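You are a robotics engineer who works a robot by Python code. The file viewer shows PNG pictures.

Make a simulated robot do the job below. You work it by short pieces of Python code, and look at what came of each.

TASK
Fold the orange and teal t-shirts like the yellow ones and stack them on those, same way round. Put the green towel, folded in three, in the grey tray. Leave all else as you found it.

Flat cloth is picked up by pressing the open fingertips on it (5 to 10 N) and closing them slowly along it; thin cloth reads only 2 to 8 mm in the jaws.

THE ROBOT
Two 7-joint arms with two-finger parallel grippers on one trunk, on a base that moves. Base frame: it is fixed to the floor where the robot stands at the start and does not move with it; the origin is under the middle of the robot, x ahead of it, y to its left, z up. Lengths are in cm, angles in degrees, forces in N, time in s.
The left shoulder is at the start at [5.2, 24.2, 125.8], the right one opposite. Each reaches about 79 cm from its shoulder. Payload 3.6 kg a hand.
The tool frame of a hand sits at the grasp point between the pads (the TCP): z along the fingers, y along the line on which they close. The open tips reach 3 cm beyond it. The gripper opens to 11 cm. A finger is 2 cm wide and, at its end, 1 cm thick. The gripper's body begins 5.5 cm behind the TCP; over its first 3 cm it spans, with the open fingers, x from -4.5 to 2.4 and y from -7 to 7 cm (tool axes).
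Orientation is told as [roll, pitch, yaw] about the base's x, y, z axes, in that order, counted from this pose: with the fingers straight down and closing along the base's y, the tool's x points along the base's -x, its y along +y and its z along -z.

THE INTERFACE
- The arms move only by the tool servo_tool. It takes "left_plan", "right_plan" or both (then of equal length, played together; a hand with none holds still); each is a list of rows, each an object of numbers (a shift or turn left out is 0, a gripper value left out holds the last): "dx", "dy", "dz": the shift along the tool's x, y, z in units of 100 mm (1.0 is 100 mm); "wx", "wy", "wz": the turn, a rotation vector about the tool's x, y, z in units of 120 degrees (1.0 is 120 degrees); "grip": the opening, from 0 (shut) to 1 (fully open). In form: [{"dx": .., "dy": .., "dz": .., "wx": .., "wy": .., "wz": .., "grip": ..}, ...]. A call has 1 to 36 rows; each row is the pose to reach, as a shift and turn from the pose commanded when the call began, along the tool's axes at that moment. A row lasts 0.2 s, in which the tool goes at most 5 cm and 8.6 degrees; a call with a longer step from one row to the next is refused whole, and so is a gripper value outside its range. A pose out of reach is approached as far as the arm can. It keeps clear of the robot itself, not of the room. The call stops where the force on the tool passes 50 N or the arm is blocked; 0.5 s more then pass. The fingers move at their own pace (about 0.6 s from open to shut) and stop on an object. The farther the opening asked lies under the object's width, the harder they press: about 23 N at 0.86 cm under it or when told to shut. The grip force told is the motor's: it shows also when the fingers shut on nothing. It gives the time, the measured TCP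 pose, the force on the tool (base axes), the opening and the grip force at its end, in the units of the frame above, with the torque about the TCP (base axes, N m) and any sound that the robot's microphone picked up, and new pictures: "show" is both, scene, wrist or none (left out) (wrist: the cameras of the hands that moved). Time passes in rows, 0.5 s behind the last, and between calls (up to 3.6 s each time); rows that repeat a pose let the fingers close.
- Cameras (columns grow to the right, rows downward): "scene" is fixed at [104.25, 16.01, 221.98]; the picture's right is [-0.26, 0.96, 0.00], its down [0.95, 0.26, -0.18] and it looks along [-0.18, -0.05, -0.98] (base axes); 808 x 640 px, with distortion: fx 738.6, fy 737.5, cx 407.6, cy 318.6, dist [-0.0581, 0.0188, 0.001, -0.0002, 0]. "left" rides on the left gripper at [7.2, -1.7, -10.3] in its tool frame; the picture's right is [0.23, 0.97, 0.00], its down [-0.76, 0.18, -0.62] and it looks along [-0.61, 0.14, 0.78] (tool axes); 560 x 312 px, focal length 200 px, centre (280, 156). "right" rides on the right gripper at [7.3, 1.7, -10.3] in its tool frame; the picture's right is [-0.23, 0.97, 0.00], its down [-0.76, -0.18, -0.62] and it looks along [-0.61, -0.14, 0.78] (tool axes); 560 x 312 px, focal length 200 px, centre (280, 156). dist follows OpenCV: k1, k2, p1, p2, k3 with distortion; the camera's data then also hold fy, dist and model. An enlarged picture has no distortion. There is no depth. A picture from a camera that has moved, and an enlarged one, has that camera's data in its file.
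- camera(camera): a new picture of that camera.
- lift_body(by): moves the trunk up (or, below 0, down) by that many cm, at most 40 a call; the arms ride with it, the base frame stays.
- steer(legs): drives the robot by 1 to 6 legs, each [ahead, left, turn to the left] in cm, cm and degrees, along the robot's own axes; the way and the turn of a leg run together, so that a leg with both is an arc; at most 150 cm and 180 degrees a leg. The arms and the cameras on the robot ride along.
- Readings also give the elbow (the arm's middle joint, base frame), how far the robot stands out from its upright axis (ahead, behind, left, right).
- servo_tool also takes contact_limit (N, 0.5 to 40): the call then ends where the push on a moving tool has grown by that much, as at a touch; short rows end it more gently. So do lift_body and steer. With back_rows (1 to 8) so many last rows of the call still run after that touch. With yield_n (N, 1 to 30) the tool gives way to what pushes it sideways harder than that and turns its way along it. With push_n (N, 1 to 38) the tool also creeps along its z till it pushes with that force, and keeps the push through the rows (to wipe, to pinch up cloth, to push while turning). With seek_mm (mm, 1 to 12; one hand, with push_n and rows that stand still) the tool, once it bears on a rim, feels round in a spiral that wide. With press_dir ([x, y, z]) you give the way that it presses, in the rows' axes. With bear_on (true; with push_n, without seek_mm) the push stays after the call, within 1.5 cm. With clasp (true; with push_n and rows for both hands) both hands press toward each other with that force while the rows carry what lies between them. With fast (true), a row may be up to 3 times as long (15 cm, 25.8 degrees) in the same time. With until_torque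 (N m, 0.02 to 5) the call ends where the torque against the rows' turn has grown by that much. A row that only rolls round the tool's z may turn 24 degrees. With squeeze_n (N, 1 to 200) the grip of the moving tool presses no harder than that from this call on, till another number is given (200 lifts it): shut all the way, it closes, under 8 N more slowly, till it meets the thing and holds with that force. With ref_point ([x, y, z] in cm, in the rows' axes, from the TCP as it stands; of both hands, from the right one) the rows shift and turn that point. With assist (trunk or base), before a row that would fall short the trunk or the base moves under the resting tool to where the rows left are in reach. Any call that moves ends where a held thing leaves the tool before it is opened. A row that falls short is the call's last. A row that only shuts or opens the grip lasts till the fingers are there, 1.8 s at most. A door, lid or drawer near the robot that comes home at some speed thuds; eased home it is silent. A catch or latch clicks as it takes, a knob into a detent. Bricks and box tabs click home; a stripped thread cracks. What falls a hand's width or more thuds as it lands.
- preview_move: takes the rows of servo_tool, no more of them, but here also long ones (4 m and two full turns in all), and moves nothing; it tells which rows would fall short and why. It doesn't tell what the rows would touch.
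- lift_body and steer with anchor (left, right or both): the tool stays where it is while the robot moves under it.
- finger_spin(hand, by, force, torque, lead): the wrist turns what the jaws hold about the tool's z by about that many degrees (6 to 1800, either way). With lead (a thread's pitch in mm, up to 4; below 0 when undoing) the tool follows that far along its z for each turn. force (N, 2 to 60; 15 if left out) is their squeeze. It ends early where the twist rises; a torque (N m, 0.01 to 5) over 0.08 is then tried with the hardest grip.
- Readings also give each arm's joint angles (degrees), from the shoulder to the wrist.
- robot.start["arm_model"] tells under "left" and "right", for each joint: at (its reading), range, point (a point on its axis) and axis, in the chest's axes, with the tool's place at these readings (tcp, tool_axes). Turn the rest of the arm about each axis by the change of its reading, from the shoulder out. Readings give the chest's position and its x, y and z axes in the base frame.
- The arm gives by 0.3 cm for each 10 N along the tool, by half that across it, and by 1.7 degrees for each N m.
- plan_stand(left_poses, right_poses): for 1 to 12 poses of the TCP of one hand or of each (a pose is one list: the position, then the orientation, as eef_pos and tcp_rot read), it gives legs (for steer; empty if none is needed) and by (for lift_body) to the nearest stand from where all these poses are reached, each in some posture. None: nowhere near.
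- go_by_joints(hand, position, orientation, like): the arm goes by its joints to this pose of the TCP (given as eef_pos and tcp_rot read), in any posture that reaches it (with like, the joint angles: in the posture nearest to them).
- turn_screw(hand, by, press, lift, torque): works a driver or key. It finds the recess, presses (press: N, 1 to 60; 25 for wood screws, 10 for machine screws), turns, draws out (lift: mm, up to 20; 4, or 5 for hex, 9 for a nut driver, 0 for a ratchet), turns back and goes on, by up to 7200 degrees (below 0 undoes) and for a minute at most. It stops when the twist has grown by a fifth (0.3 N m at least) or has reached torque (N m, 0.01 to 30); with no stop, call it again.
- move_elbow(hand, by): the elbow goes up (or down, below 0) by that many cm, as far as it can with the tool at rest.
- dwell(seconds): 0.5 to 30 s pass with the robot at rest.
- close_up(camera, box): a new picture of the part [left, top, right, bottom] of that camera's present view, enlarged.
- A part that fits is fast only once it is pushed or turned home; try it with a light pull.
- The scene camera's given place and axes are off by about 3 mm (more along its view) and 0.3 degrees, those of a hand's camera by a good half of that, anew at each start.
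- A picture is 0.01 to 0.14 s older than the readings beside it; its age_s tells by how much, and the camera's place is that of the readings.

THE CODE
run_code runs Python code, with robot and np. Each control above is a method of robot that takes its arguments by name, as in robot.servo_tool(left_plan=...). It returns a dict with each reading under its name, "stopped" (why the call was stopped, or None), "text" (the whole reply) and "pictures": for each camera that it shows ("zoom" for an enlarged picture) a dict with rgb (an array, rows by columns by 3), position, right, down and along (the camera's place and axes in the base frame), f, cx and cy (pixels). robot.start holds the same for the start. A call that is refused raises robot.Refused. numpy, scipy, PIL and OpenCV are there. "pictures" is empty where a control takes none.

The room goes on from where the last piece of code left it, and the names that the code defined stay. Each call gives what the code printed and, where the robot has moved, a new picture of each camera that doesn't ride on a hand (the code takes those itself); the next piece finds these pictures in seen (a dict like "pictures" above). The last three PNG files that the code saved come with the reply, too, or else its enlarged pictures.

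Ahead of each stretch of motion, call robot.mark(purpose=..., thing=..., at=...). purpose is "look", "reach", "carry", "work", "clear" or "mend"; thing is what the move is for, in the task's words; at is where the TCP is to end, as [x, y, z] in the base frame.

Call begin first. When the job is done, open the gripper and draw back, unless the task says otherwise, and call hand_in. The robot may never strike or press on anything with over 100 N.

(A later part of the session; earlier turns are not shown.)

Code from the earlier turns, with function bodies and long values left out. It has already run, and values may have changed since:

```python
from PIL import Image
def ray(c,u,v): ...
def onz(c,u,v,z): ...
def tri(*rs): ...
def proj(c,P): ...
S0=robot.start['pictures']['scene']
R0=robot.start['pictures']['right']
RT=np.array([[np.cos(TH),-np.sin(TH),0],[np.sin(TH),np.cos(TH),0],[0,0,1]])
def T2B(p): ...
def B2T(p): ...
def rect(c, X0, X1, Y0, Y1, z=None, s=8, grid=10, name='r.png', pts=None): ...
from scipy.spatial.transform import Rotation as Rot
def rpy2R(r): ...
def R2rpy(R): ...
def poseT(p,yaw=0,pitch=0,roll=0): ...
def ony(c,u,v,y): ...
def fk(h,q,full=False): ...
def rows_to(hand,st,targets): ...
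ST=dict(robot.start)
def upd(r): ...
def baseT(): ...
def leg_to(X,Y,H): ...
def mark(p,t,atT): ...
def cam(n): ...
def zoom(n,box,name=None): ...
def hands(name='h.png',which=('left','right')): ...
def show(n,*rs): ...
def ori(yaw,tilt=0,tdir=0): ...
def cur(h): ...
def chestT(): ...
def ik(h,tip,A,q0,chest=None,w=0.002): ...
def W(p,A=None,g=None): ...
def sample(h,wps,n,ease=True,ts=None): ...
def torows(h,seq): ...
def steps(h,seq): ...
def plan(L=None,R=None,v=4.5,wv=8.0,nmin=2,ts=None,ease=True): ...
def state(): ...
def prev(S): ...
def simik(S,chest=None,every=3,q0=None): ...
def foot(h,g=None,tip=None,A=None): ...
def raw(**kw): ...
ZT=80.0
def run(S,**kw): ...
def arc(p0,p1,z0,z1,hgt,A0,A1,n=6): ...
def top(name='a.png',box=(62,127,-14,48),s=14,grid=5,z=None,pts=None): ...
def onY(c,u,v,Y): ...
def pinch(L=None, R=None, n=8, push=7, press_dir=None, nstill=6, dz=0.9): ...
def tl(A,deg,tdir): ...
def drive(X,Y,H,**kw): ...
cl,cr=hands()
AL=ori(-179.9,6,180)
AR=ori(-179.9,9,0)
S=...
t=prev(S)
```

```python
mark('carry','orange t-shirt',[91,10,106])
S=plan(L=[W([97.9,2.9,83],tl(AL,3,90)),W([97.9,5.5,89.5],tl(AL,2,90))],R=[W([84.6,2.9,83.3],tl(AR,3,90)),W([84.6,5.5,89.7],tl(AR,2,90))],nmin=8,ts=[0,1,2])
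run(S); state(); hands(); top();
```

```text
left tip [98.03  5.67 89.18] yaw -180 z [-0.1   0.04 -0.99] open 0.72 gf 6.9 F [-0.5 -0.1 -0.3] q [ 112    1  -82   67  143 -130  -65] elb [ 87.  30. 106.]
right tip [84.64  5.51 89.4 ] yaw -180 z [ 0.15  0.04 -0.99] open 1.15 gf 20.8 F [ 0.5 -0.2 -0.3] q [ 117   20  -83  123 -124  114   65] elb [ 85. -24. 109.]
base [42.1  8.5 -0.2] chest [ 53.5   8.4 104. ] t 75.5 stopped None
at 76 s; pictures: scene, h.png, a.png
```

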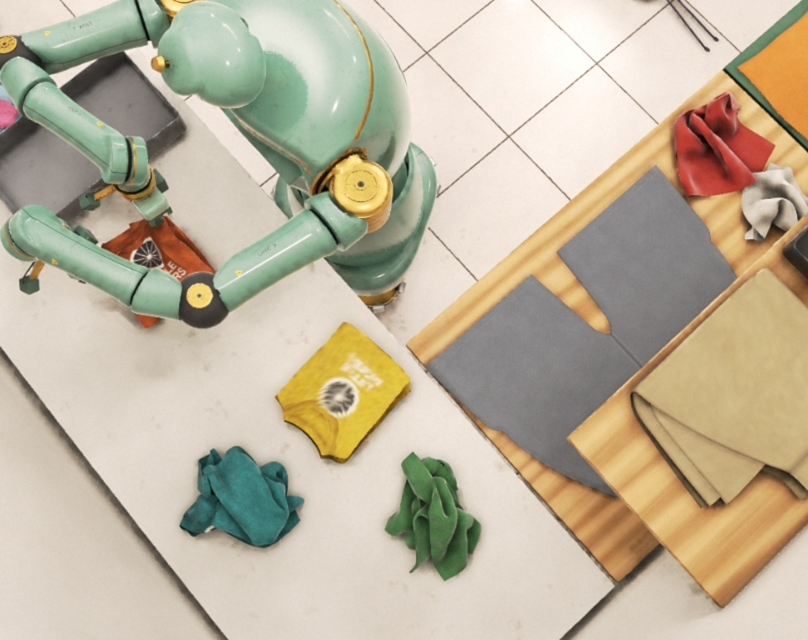

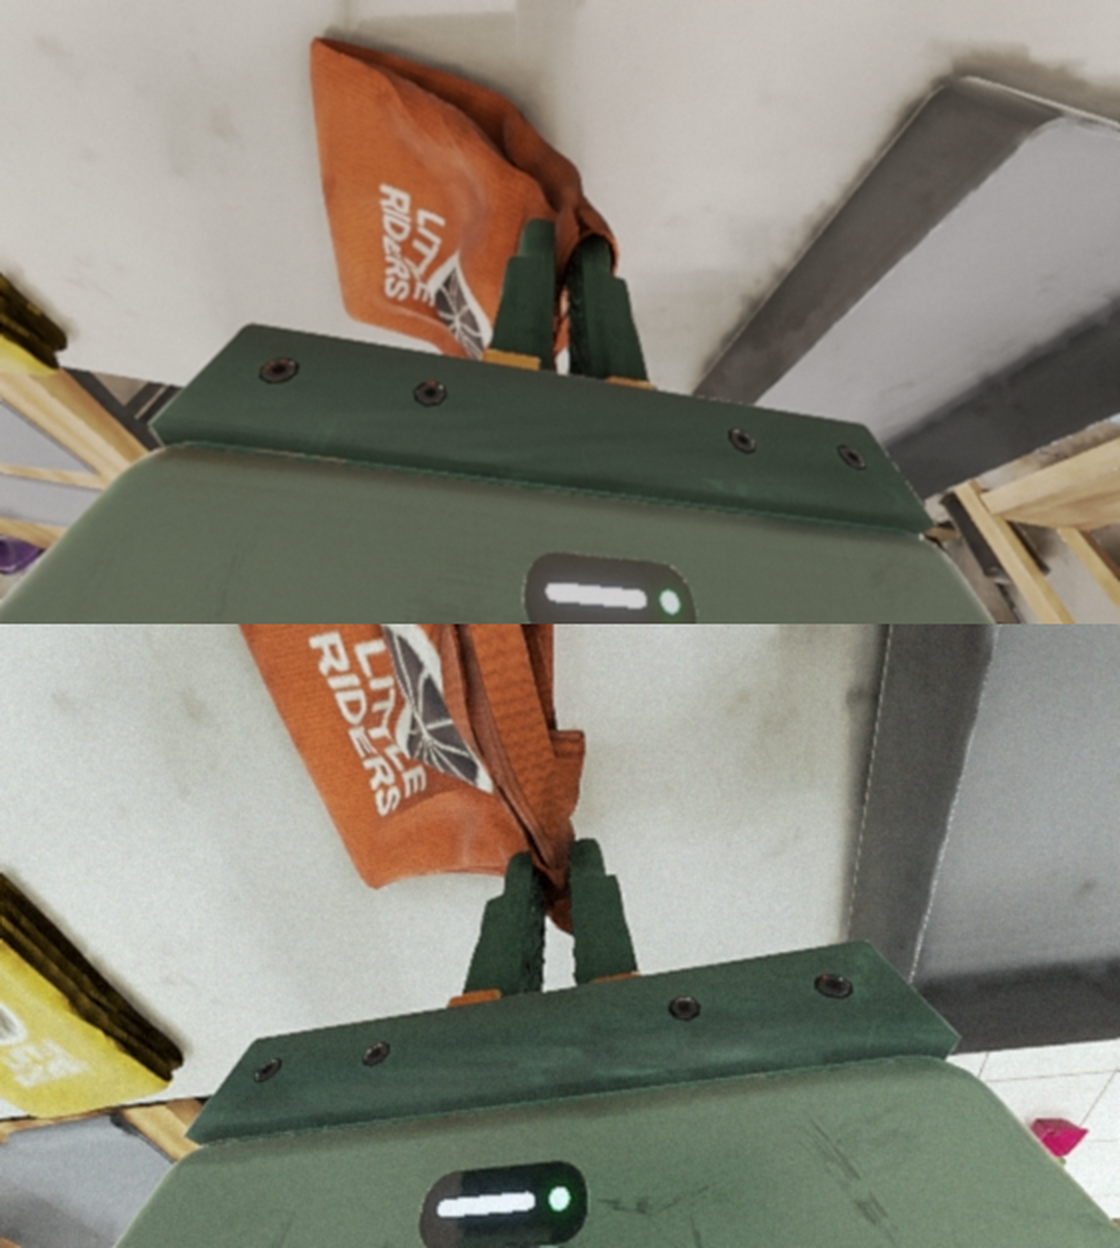

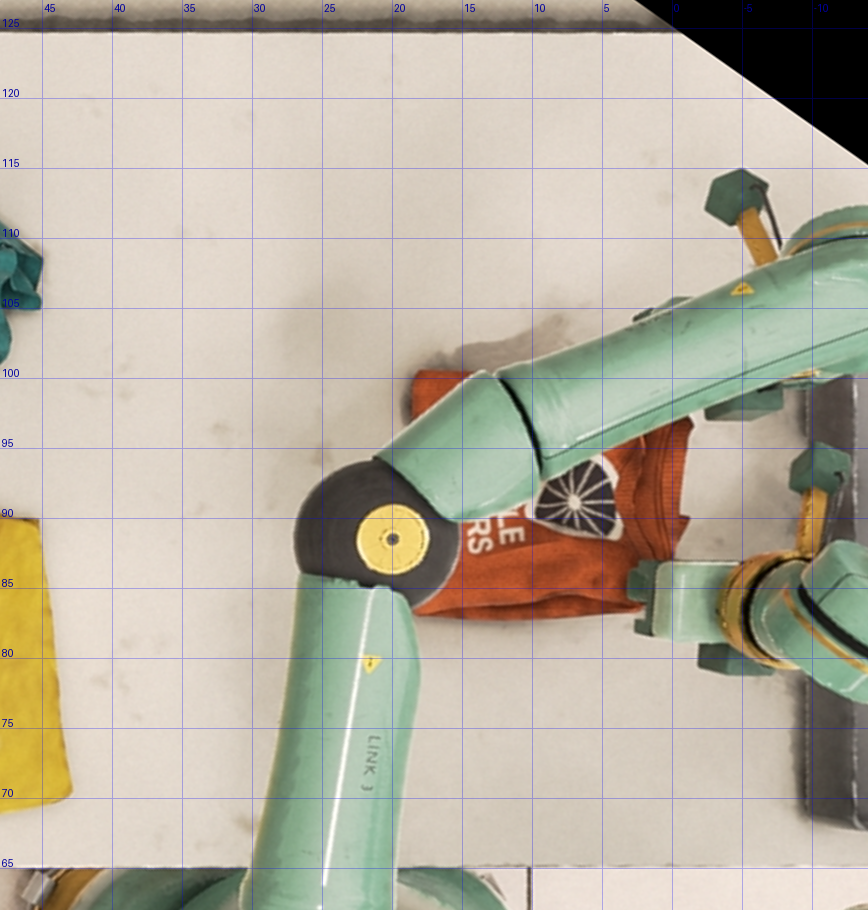

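```python
def Rz(a): return Rot.from_euler('z',a,degrees=True).as_matrix()
def pair(mids,angs):
    # rigid moves of both hands: midpoint positions and turns (from now) about the vertical
    pl,Al=cur('left');pr,Ar=cur('right');m=(pl+pr)/2;L=[];R=[]
    for M,a in zip(mids,angs):
        Q=Rz(a);L.append(W(np.array(M)+Q@(pl-m),Q@Al));R.append(W(np.array(M)+Q@(pr-m),Q@Ar))
    return dict(L=L,R=R)
mark('carry','orange t-shirt',[70.5,52,106])
r=upd(robot.lift_body(by=15)); print(r['stopped']); state()
m=(cur('left')[0]+cur('right')[0])/2
tt=np.linspace(0,1,7)[1:]
S=plan(**pair([m+(np.array([83.7,26,103.5])-m)*t for t in tt],67.5*tt),v=2.5,wv=5)
t=prev(S); print(t,len(S['left']))
if 'every' in t: run(S); state(); hands();
```

```text
None
left tip [ 98.09   5.65 104.04] yaw -180 z [-0.1   0.03 -0.99] open 0.72 gf 7.3 F [-0.2 -0.2 -0.2] q [  99   -9  -71   42  133 -138  -76] elb [ 80.  25. 120.]
right tip [ 84.77   5.53 104.15] yaw -180 z [ 0.15  0.04 -0.99] open 1.15 gf 20.5 F [ 0.2  0.  -0.6] q [ 111   21  -91  112 -119  105   58] elb [ 79. -24. 126.]
base [42.1  8.5 -0.2] chest [ 47.7   8.3 119.2] t 77.9 stopped None
every row is in reach 17
left tip [ 86.1   32.18 103.69] yaw -112 z [-0.07 -0.08 -0.99] open 0.72 gf 7.4 F [-0.1 -0.2 -0.4] q [ 103   55  -84  112  143 -119  -14] elb [ 70.  56. 121.]
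right tip [ 81.12  19.82 103.65] yaw -113 z [ 0.03  0.15 -0.99] open 1.01 gf 17.7 F [ 0.2 -0.3 -0.3] q [ 111   -1  -91   94 -108   95   -1] elb [ 80. -12. 126.]
base [42.1  8.5 -0.2] chest [ 47.6   8.4 119.2] t 82.0 stopped None
at 82 s; pictures: scene, h.png
```

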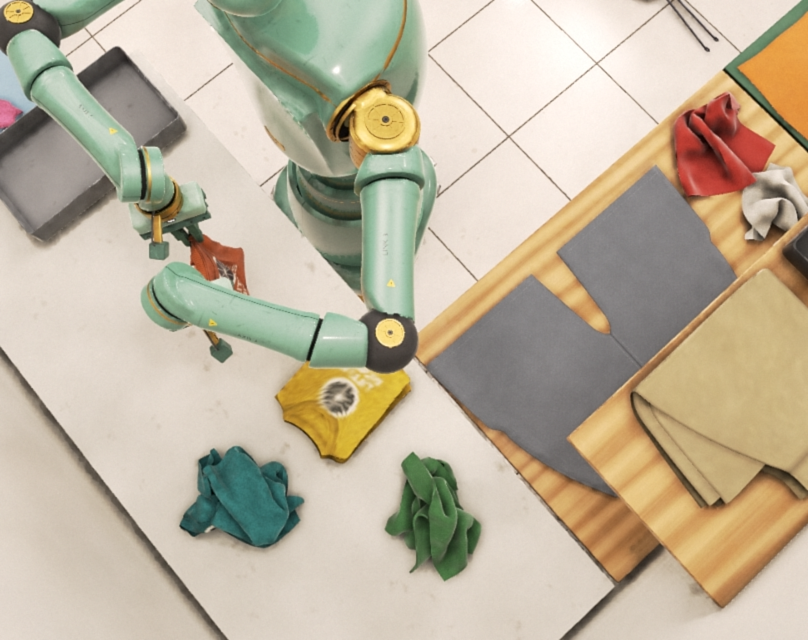

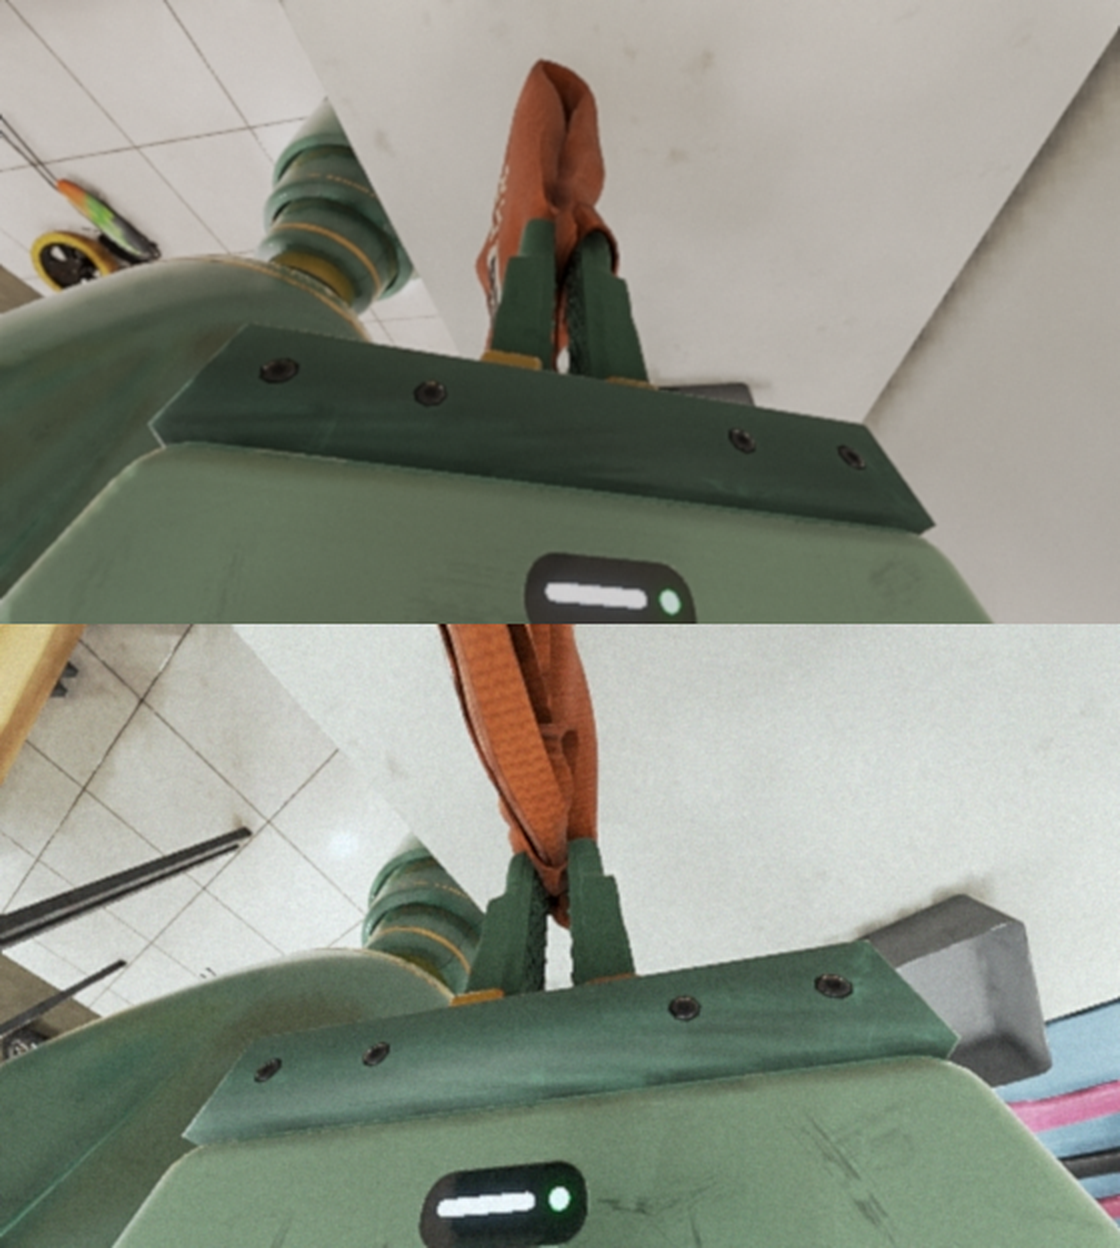

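```python
cr=cam('right');cl=cam('left')
for uv in [(124,104),(62,170),(30,30)]: print(B2T(onz(cr,*uv,0)).round(0))
for uv in [(139,41),(119,74),(300,103)]: print('R0',B2T(onz(R0,*uv,0)).round(0))
show('bottom corner',ray(cl,272,30),ray(seen['scene'],249,293))
```

```text
[-23.  57.   0.]
[-114.   56.    0.]
[-30. 110.   0.]
R0 [ 69. -28.   0.]
R0 [ 91. -37.   0.]
R0 [60. 58.  0.]
bottom corner [82.93 33.74 94.85] [3.74 3.74]
at 83 s; pictures: none, as the robot has not moved
```

```python
drive(43,16,30); state(); cl,cr=hands(); top(box=(60,100,35,75),s=18);
```

```text
drive -> [43.1 16.1 30.8] None []
left tip [ 68.55  58.86 103.75] yaw -82 z [-0.02 -0.1  -0.99] open 0.72 gf 7.6 F [ 0.  -0.2 -0.3] q [ 104   55  -84  112  143 -119  -14] elb [ 42.  71. 121.]
right tip [ 70.56  45.72 103.7 ] yaw -82 z [-0.05  0.14 -0.99] open 0.98 gf 17.0 F [ 0.1 -0.2 -0.2] q [ 111   -1  -91   94 -108   95   -1] elb [ 86.  17. 126.]
base [43.1 16.1 30.8] chest [ 47.6  18.7 119.2] t 85.0 stopped None
at 86 s; pictures: scene, h.png, a.png
```

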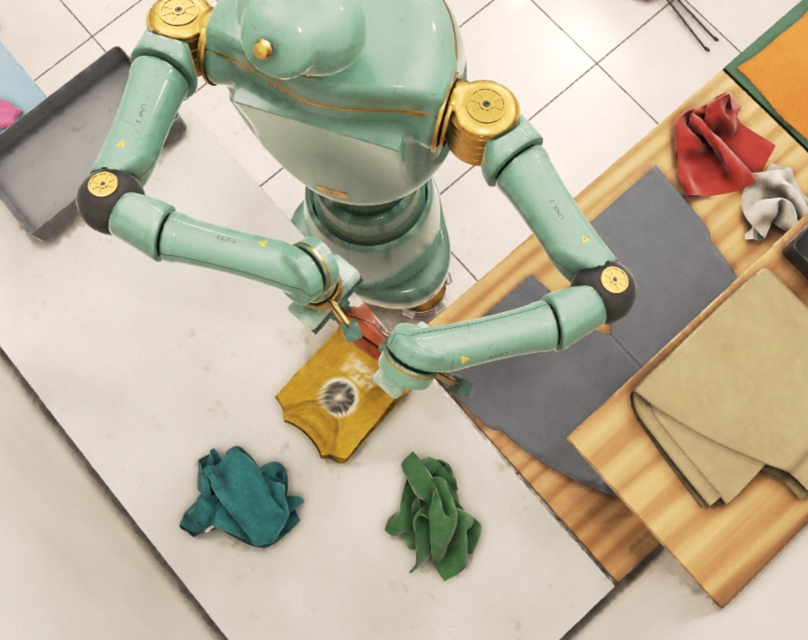

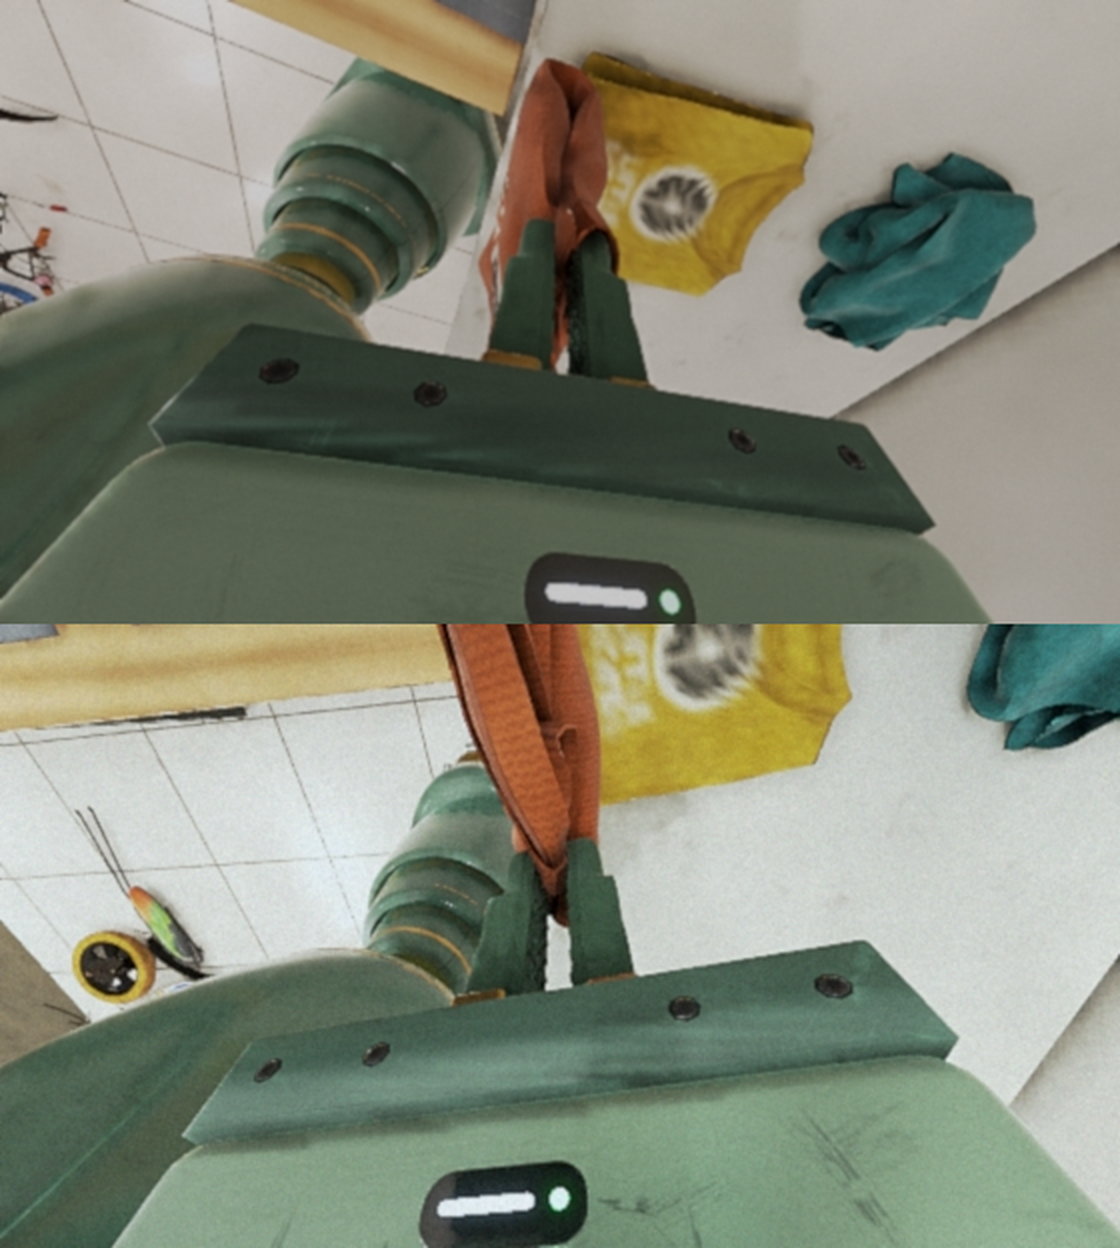

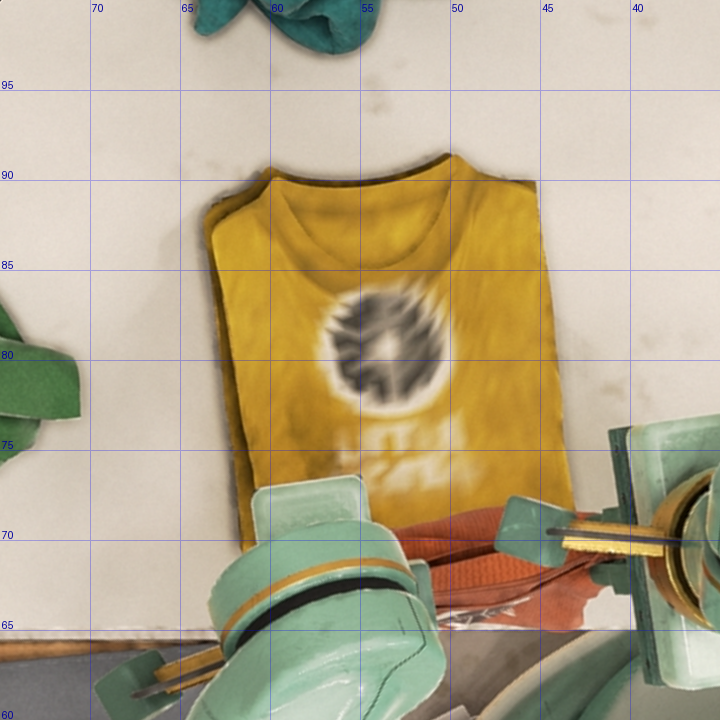

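```python
for z in (86,87.3,88.5): print(z,B2T(onz(cl,274,30,z)).round(1))
show('y4',ray(S0,276.5,397),ray(cl,350,147),ray(cr,408,69))
show('logo',ray(S0,340,397),ray(cl,336,102),ray(cr,354,13))
show('yneck',ray(S0,285,419.5),ray(cl,370,136),ray(cr,425,36))
```

```text
86 [66.  60.5 86. ]
87.3 [66.  60.8 87.3]
88.5 [66.  61.1 88.5]
y4 [89.23 45.65 82.59] [0.45 0.35 0.11]
logo [80.3  53.68 82.78] [0.32 0.18 0.19]
yneck [90.7  50.01 82.85] [0.44 0.31 0.25]
at 86 s; pictures: none, as the robot has not moved
```

```python
def along(r,z,o=(69.8,51.9),a=7.5): return [o[0]+r*np.cos(np.radians(a)),o[1]+r*np.sin(np.radians(a)),z]
mark('carry','orange t-shirt',[84.9,53.9,86.8])
S=plan(**pair([along(2.6,101),along(3.9,98.2),along(7.3,95.8),along(10.2,93.3)],[-.8]*4),v=1.6,wv=5)
t=prev(S); print(t,len(S['left']))
if 'every' in t: run(S); state(); cl,cr=hands(); top(box=(60,100,35,75),s=18,z=83);
```

```text
every row is in reach 13
left tip [78.98 59.83 93.33] yaw -82 z [-0.02 -0.1  -0.99] open 0.72 gf 7.2 F [-0.1 -0.3 -0.1] q [  89   38  -82   87  124 -110  -28] elb [ 51.  68. 115.]
right tip [80.85 46.69 93.3 ] yaw -82 z [-0.06  0.14 -0.99] open 0.98 gf 16.7 F [ 0.4 -0.1  0.2] q [ 100    4 -100   82 -111   85  -14] elb [ 88.  16. 120.]
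base [43.1 16.1 30.8] chest [ 47.6  18.7 119.2] t 89.6 stopped None
at 91 s; pictures: scene, h.png, a.png
```

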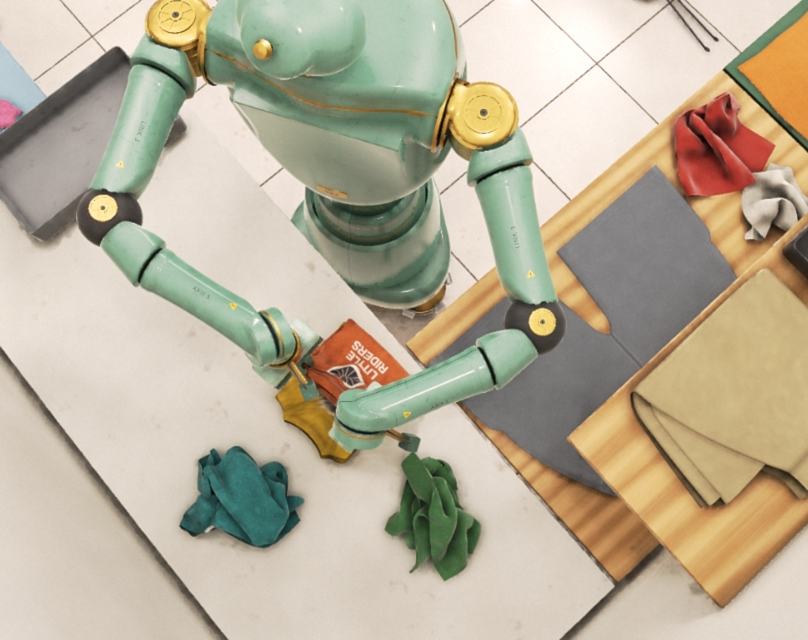

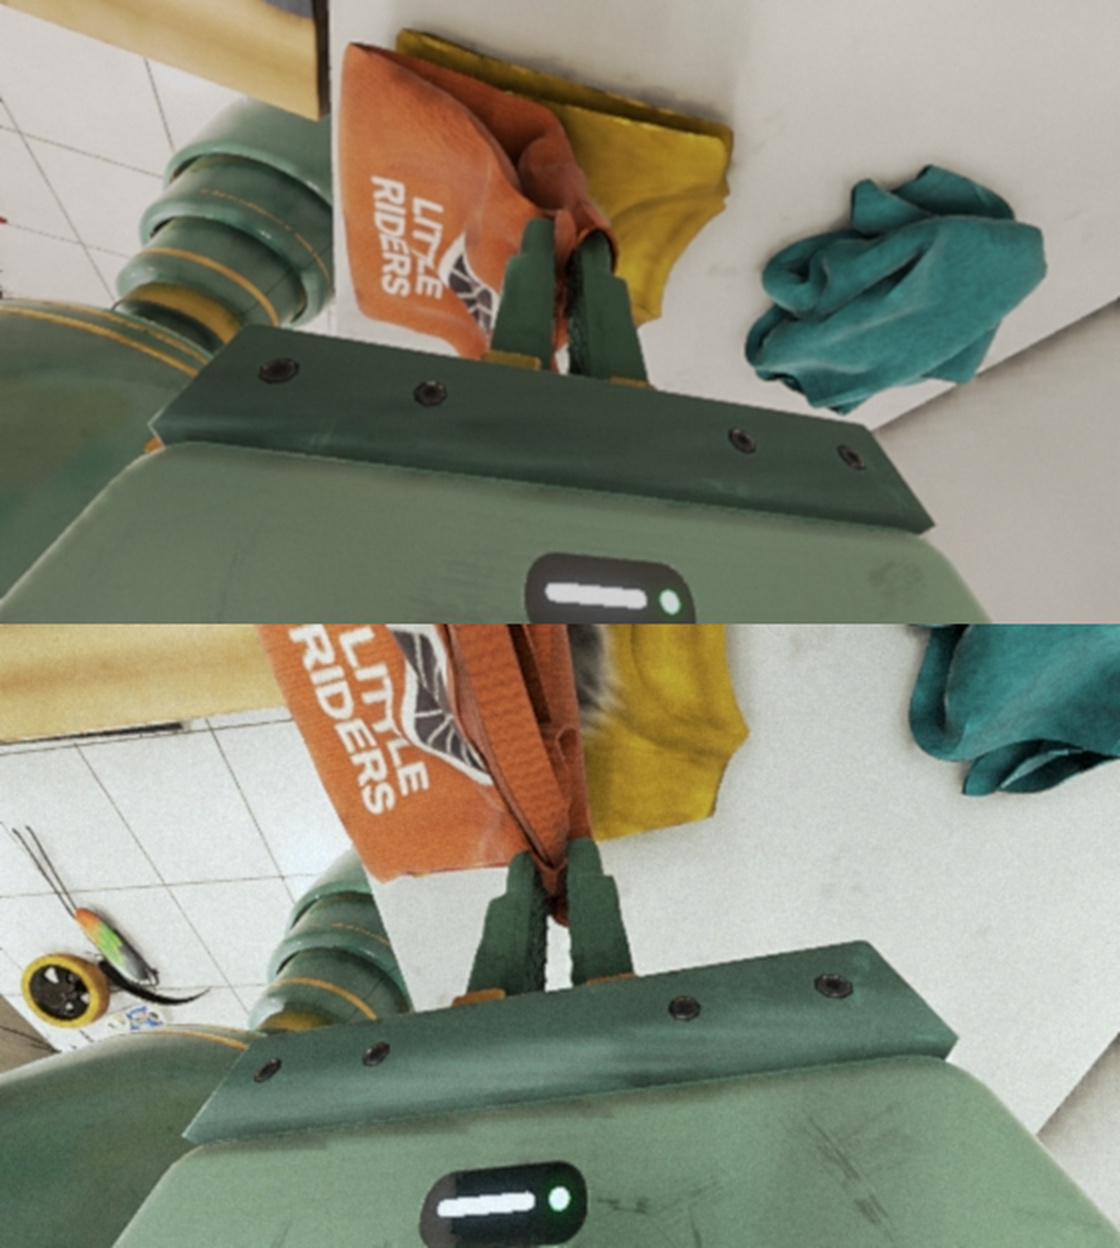

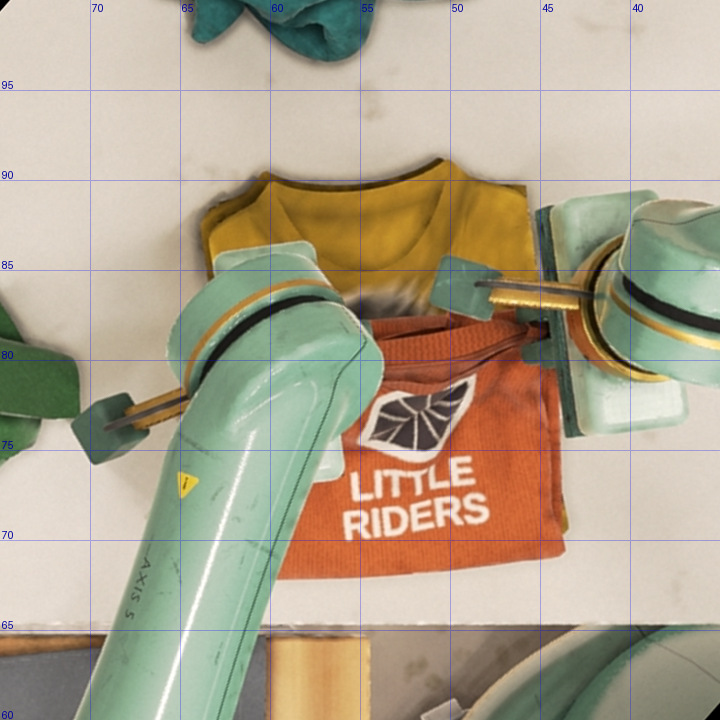

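```python
S=plan(**pair([along(12.7,90),along(14.5,86.6),along(15.3,83.9)],[0]*3),v=1.5,wv=5)
t=prev(S); print(t,len(S['left']))
if 'every' in t: run(S); state(); cl,cr=hands(); top(box=(60,100,35,75),s=18,z=83);
```

```text
every row is in reach 10
left tip [83.88 60.37 84.65] yaw -82 z [-0.02 -0.1  -0.99] open 0.77 gf 8.6 F [-3.2  1.6 15.9] q [  80   25  -80   64  112 -102  -43] elb [ 56.  64. 110.]
right tip [85.67 47.21 85.04] yaw -82 z [-0.06  0.15 -0.99] open 0.98 gf 17.1 F [-0.5 -4.  25. ] q [  91    2 -103   66 -111   78  -24] elb [ 87.  16. 114.]
base [43.1 16.1 30.8] chest [ 47.3  18.5 119.3] t 96.7 stopped None
at 97 s; pictures: scene, h.png, a.png
```

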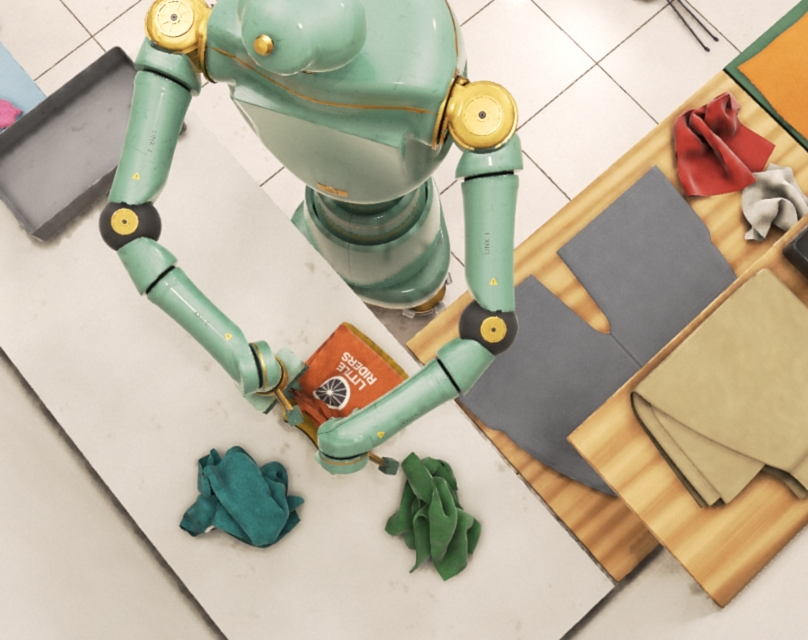

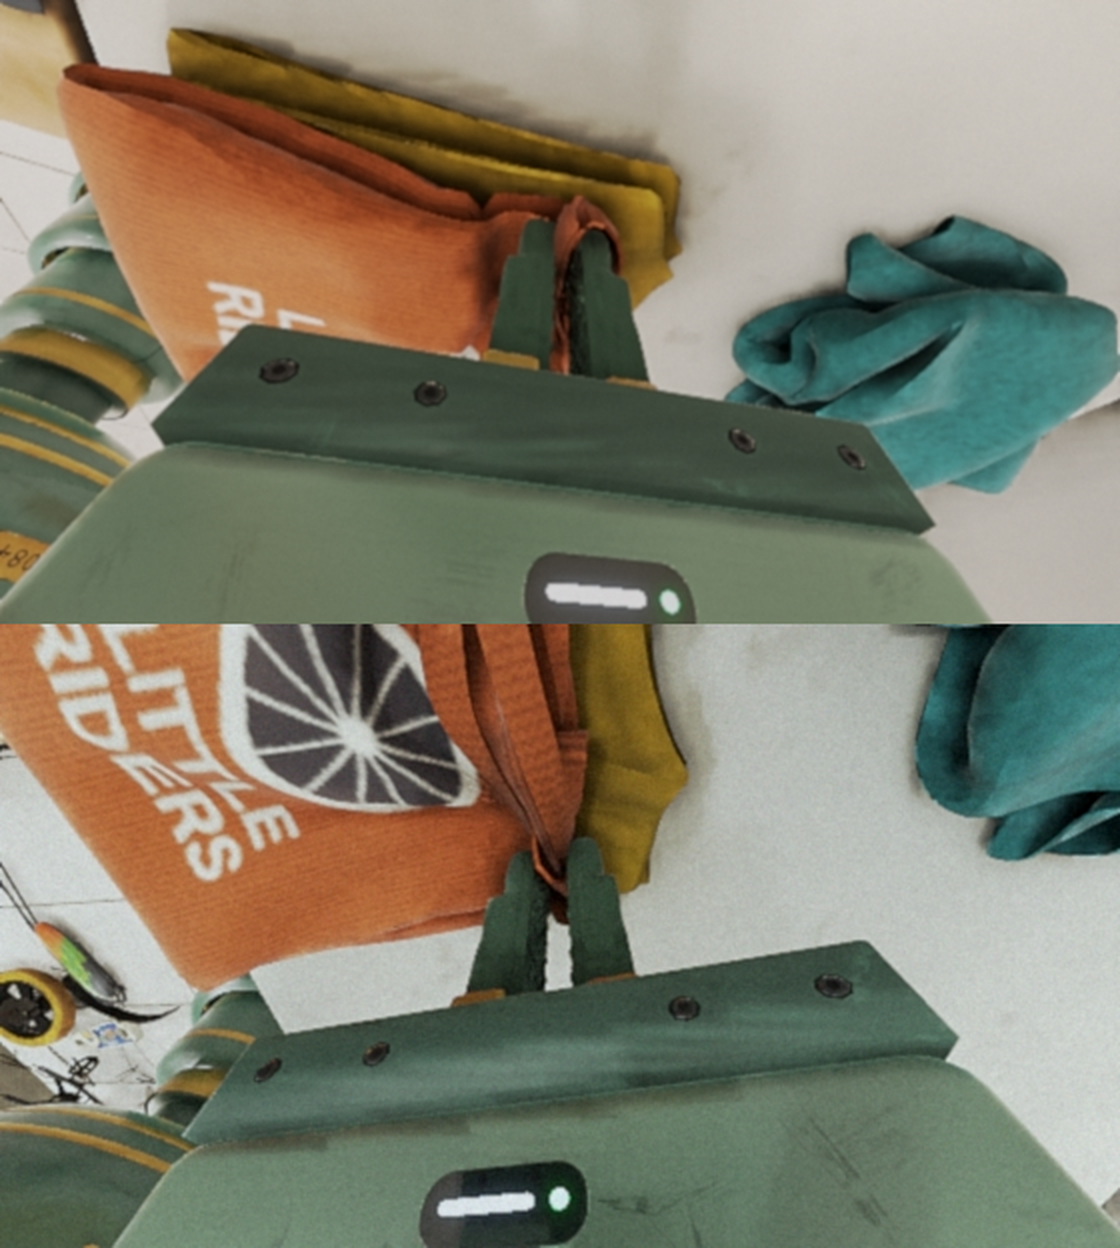

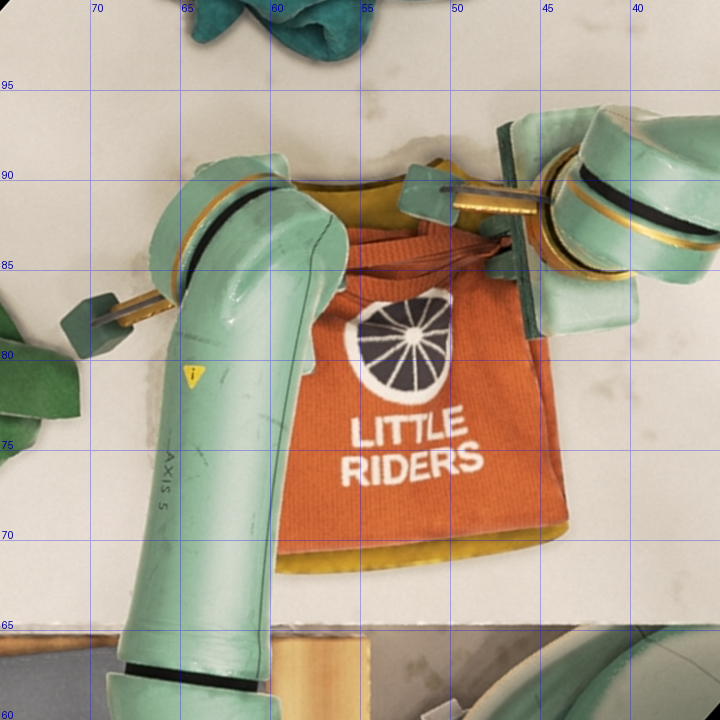

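```python
def setcmd(S):
    for h,s in S.items():
        p,A,g=s[-1]; ST[h+'_eef_pos']=list(T2B(p-3*A[:,2])); ST[h+'_tcp_rot']=list(R2rpy(RT@A))
setcmd(S)
u=np.array([np.cos(np.radians(7.5)),np.sin(np.radians(7.5)),0]);up=np.array([0,0,1.])
pl=cur('left')[0];pr=cur('right')[0]
mark('clear','orange t-shirt',[88,54.2,95])
S=plan(L=[W(pl+up*1.0,None,0),W(pl+up*1.3+u*2.3,None,5.2),W(pl+up*3.0+u*3.0,None,6),W(pl+up*8+u*3.0,None,6)],
       R=[W(pr+up*1.4,None,0),W(pr+up*1.7+u*2.3,None,5.4),W(pr+up*3.3+u*3.0,None,6),W(pr+up*8+u*3.0,None,6)],ts=[0,1.5,5.5,7.5,10],nmin=13)
print(prev(S)); run(S); state(); cl,cr=hands(); top(box=(60,100,35,75),s=18,z=84);
```

```text
every row is in reach
left tip [87.02 60.77 91.93] yaw -82 z [-0.02 -0.1  -0.99] open 5.95 gf 0.0 F [-0.1  0.  -0.1] q [  87   21  -78   58  120 -112  -40] elb [ 58.  63. 114.]
right tip [88.86 47.66 92.  ] yaw -82 z [-0.05  0.14 -0.99] open 5.95 gf 0.0 F [ 0.1 -0.3  0.2] q [  99    3 -102   64 -106   85  -31] elb [ 88.  16. 119.]
base [43.1 16.1 30.8] chest [ 47.6  18.7 119.2] t 99.7 stopped None
at 100 s; pictures: scene, h.png, a.png
```

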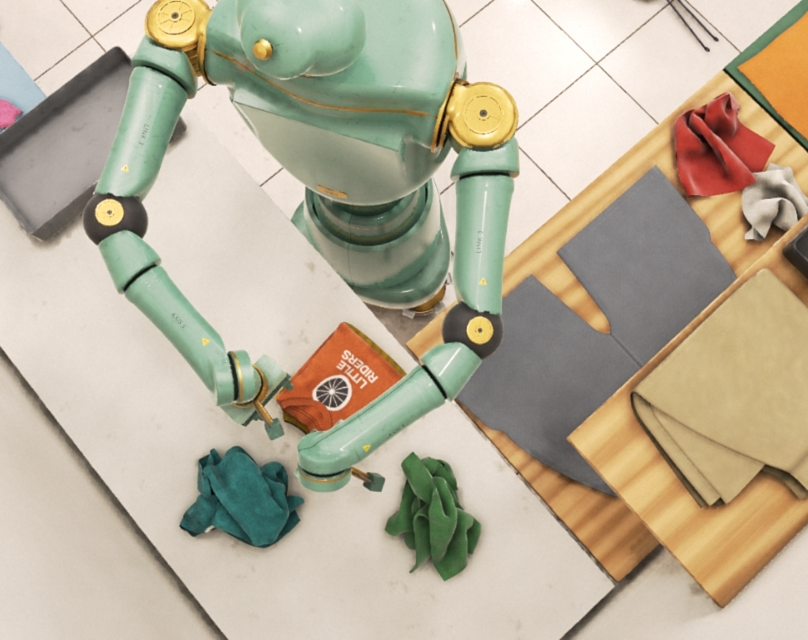

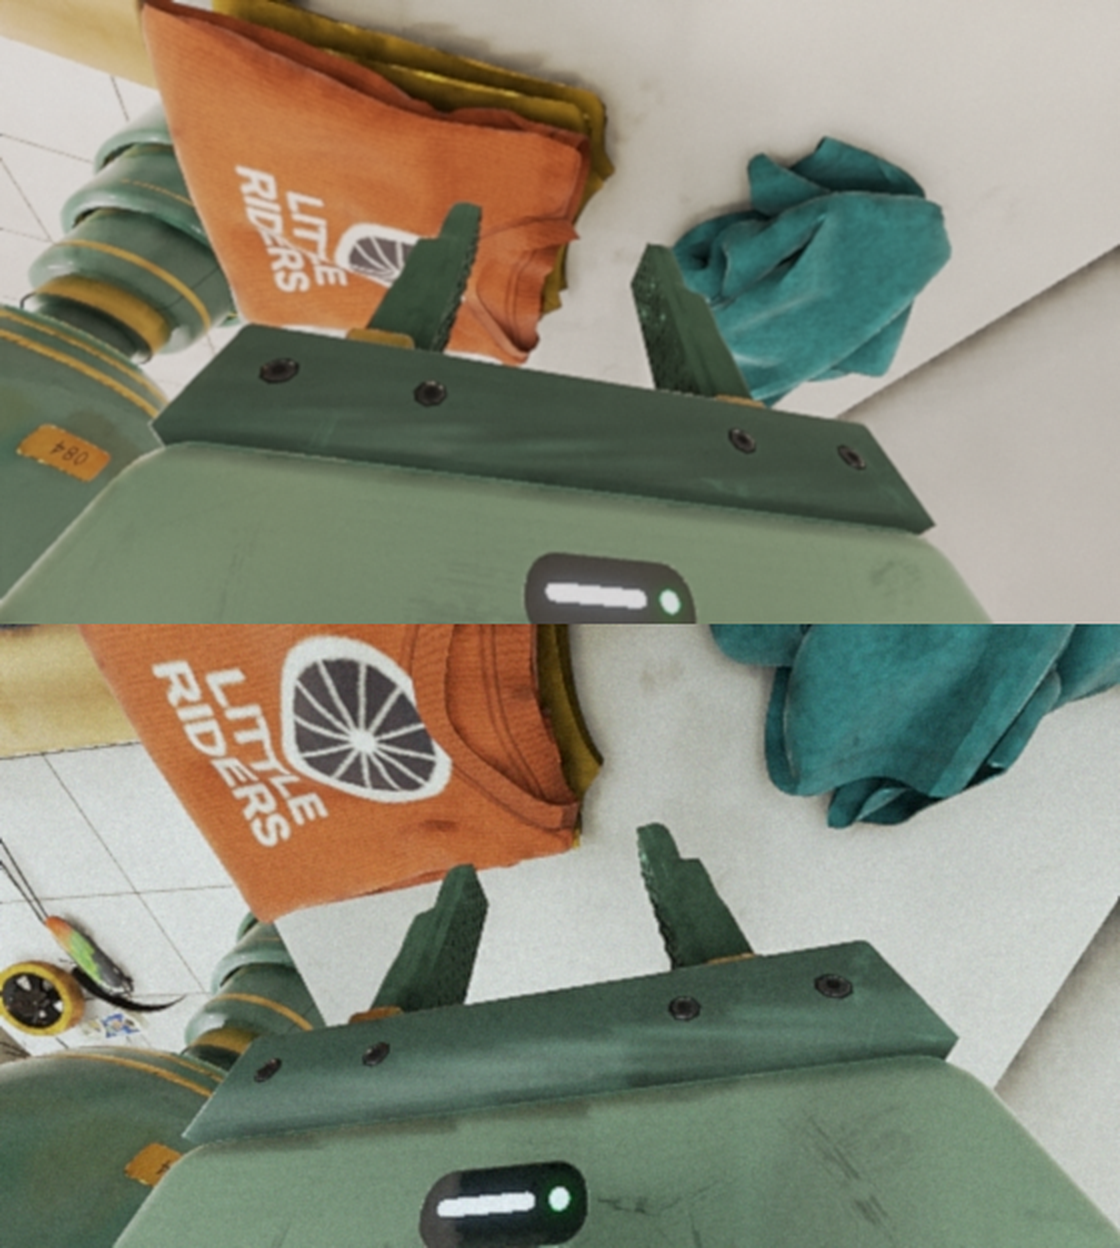

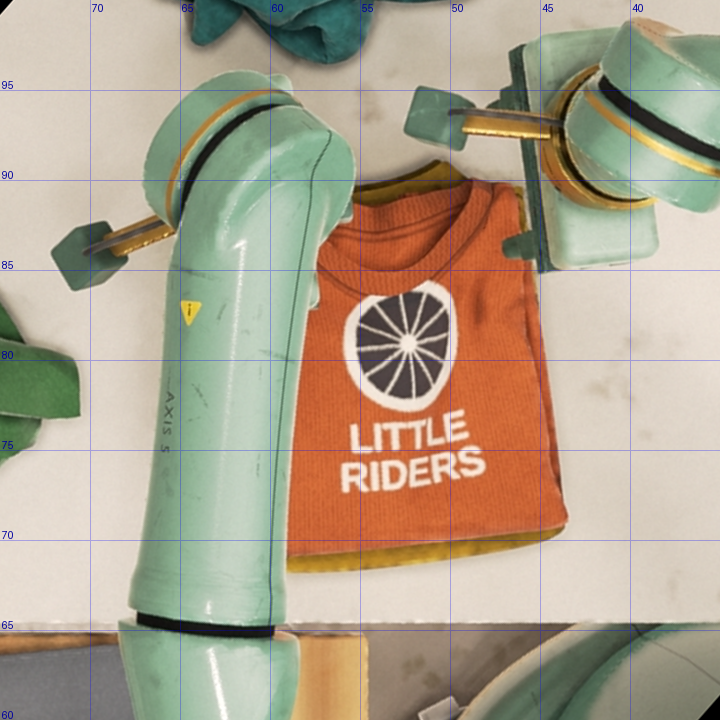

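```python
zt=zoom('scene',[170,435,315,560]); rect(zt,93,123,41,71,z=82,s=32,grid=5,name='a.png')
z1=zoom('left',[325,60,485,210]); z2=zoom('right',[345,0,560,115])
Image.fromarray(z1['rgb']).resize((1120,624),Image.LANCZOS).save('b.png');Image.fromarray(z2['rgb']).resize((1120,624),Image.LANCZOS).save('c.png')
```

```text
at 100 s; pictures: a.png, b.png, c.png
```

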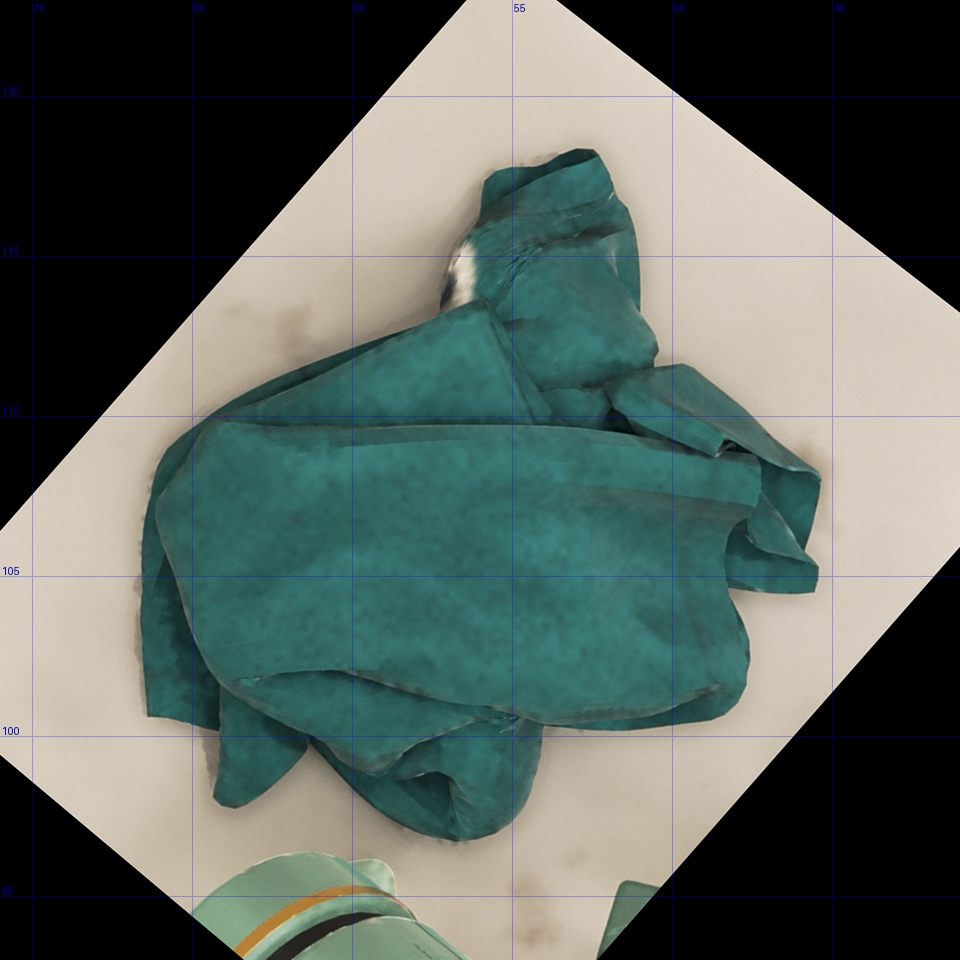

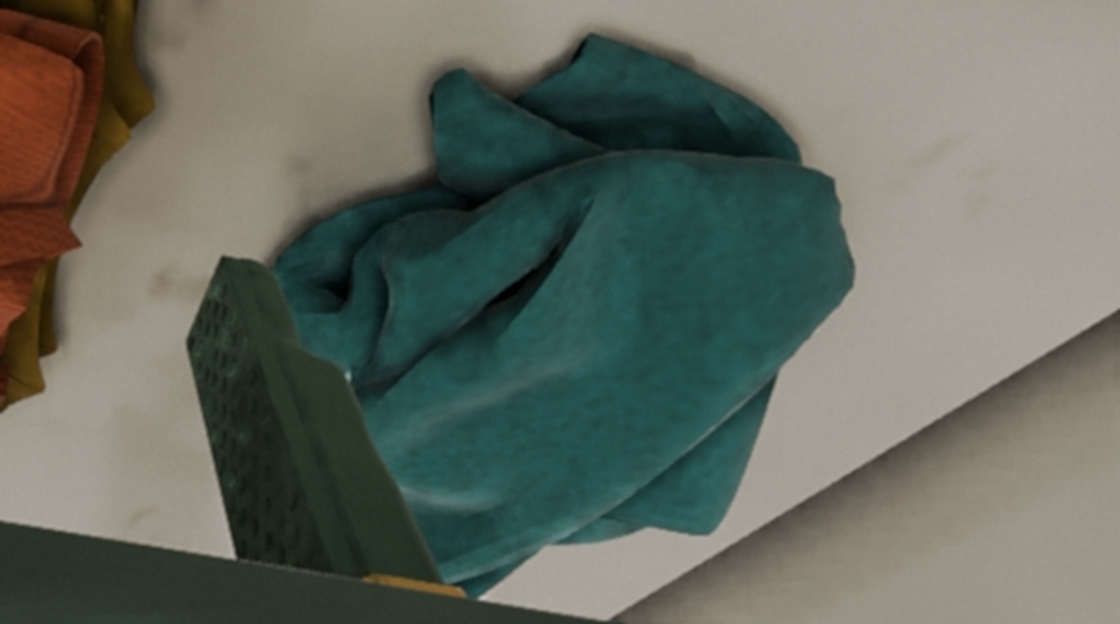

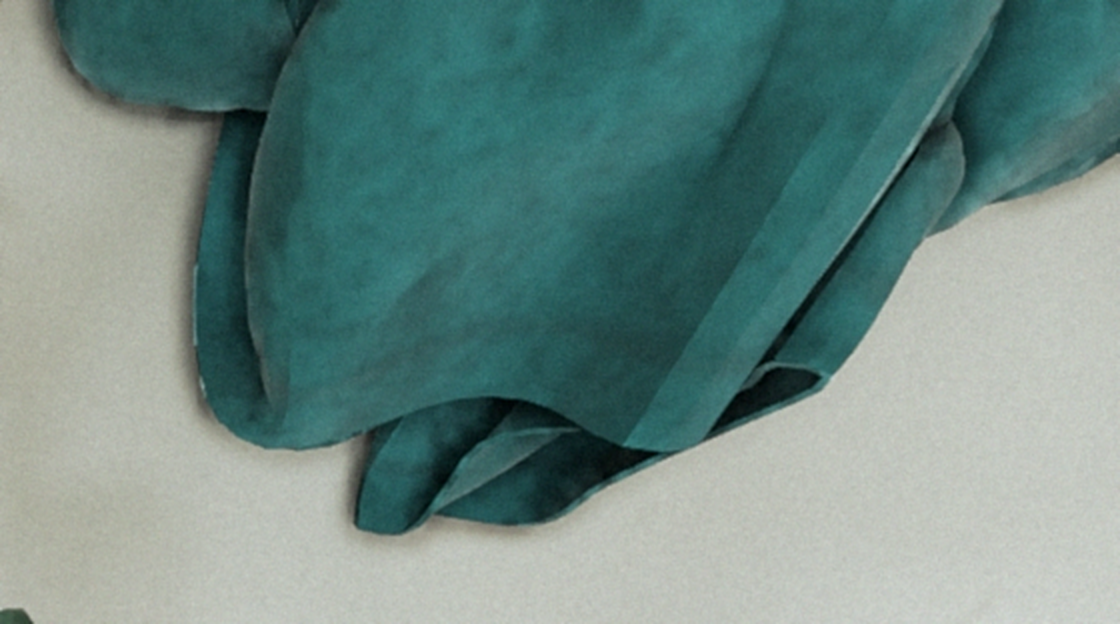

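```python
def rayT(c,p): # ray of camera c through a table-frame point
    o=np.array(c['position'],float); d=T2B(p)-o; return o,d/np.linalg.norm(d)
show('band far',rayT(zt,[108.6,47.3,82]),ray(z2,350,221.5))
show('band near',rayT(zt,[107.2,47.35,82]),ray(z2,312.5,222.5))
show('sleeve a',rayT(zt,[104.5,45.55,82]),ray(z2,178.5,262.5))
show('sleeve b',rayT(zt,[105.3,45.5,82]),ray(z2,217,256))
show('sleeve c',rayT(zt,[108.1,45.4,82]),ray(z2,414,189))
show('sleeve c2',rayT(zt,[108.1,45.4,82]),ray(z2,272,261))
show('sleeve d',rayT(zt,[111.6,49.6,82]),ray(z2,474,65))
show('corner2',rayT(zt,[113.6,55.9,82]),ray(z1,357,266))
show('fold top',rayT(zt,[109.7,64.4,82]),ray(z1,427,140))
show('low',rayT(zt,[100.6,66.4,82]),ray(z1,295,17))
z3=zoom('scene',[185,440,245,500]); Image.fromarray(z3['rgb']).save('a.png')
z4=zoom('right',[380,40,520,115]); Image.fromarray(np.clip(z4['rgb'].astype(float)*1.8,0,255).astype('uint8')).resize((1120,624),Image.LANCZOS).save('b.png')
```

```text
band far [108.05  47.58  84.45] [0.14 0.14]
band near [106.66  47.65  84.54] [0.12 0.12]
sleeve a [104.9   44.97  79.61] [0.15 0.15]
sleeve b [105.43  45.48  81.44] [0.08 0.08]
sleeve c [106.86  47.81  87.88] [1.33 1.33]
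sleeve c2 [108.32  45.08  80.83] [0.12 0.12]
sleeve d [110.92  51.05  83.85] [1.18 1.18]
corner2 [112.34  56.16  86.57] [0.25 0.25]
fold top [109.04  64.32  84.75] [0.21 0.21]
low [100.93  66.12  79.7 ] [0.21 0.21]
at 100 s; pictures: a.png, b.png
```

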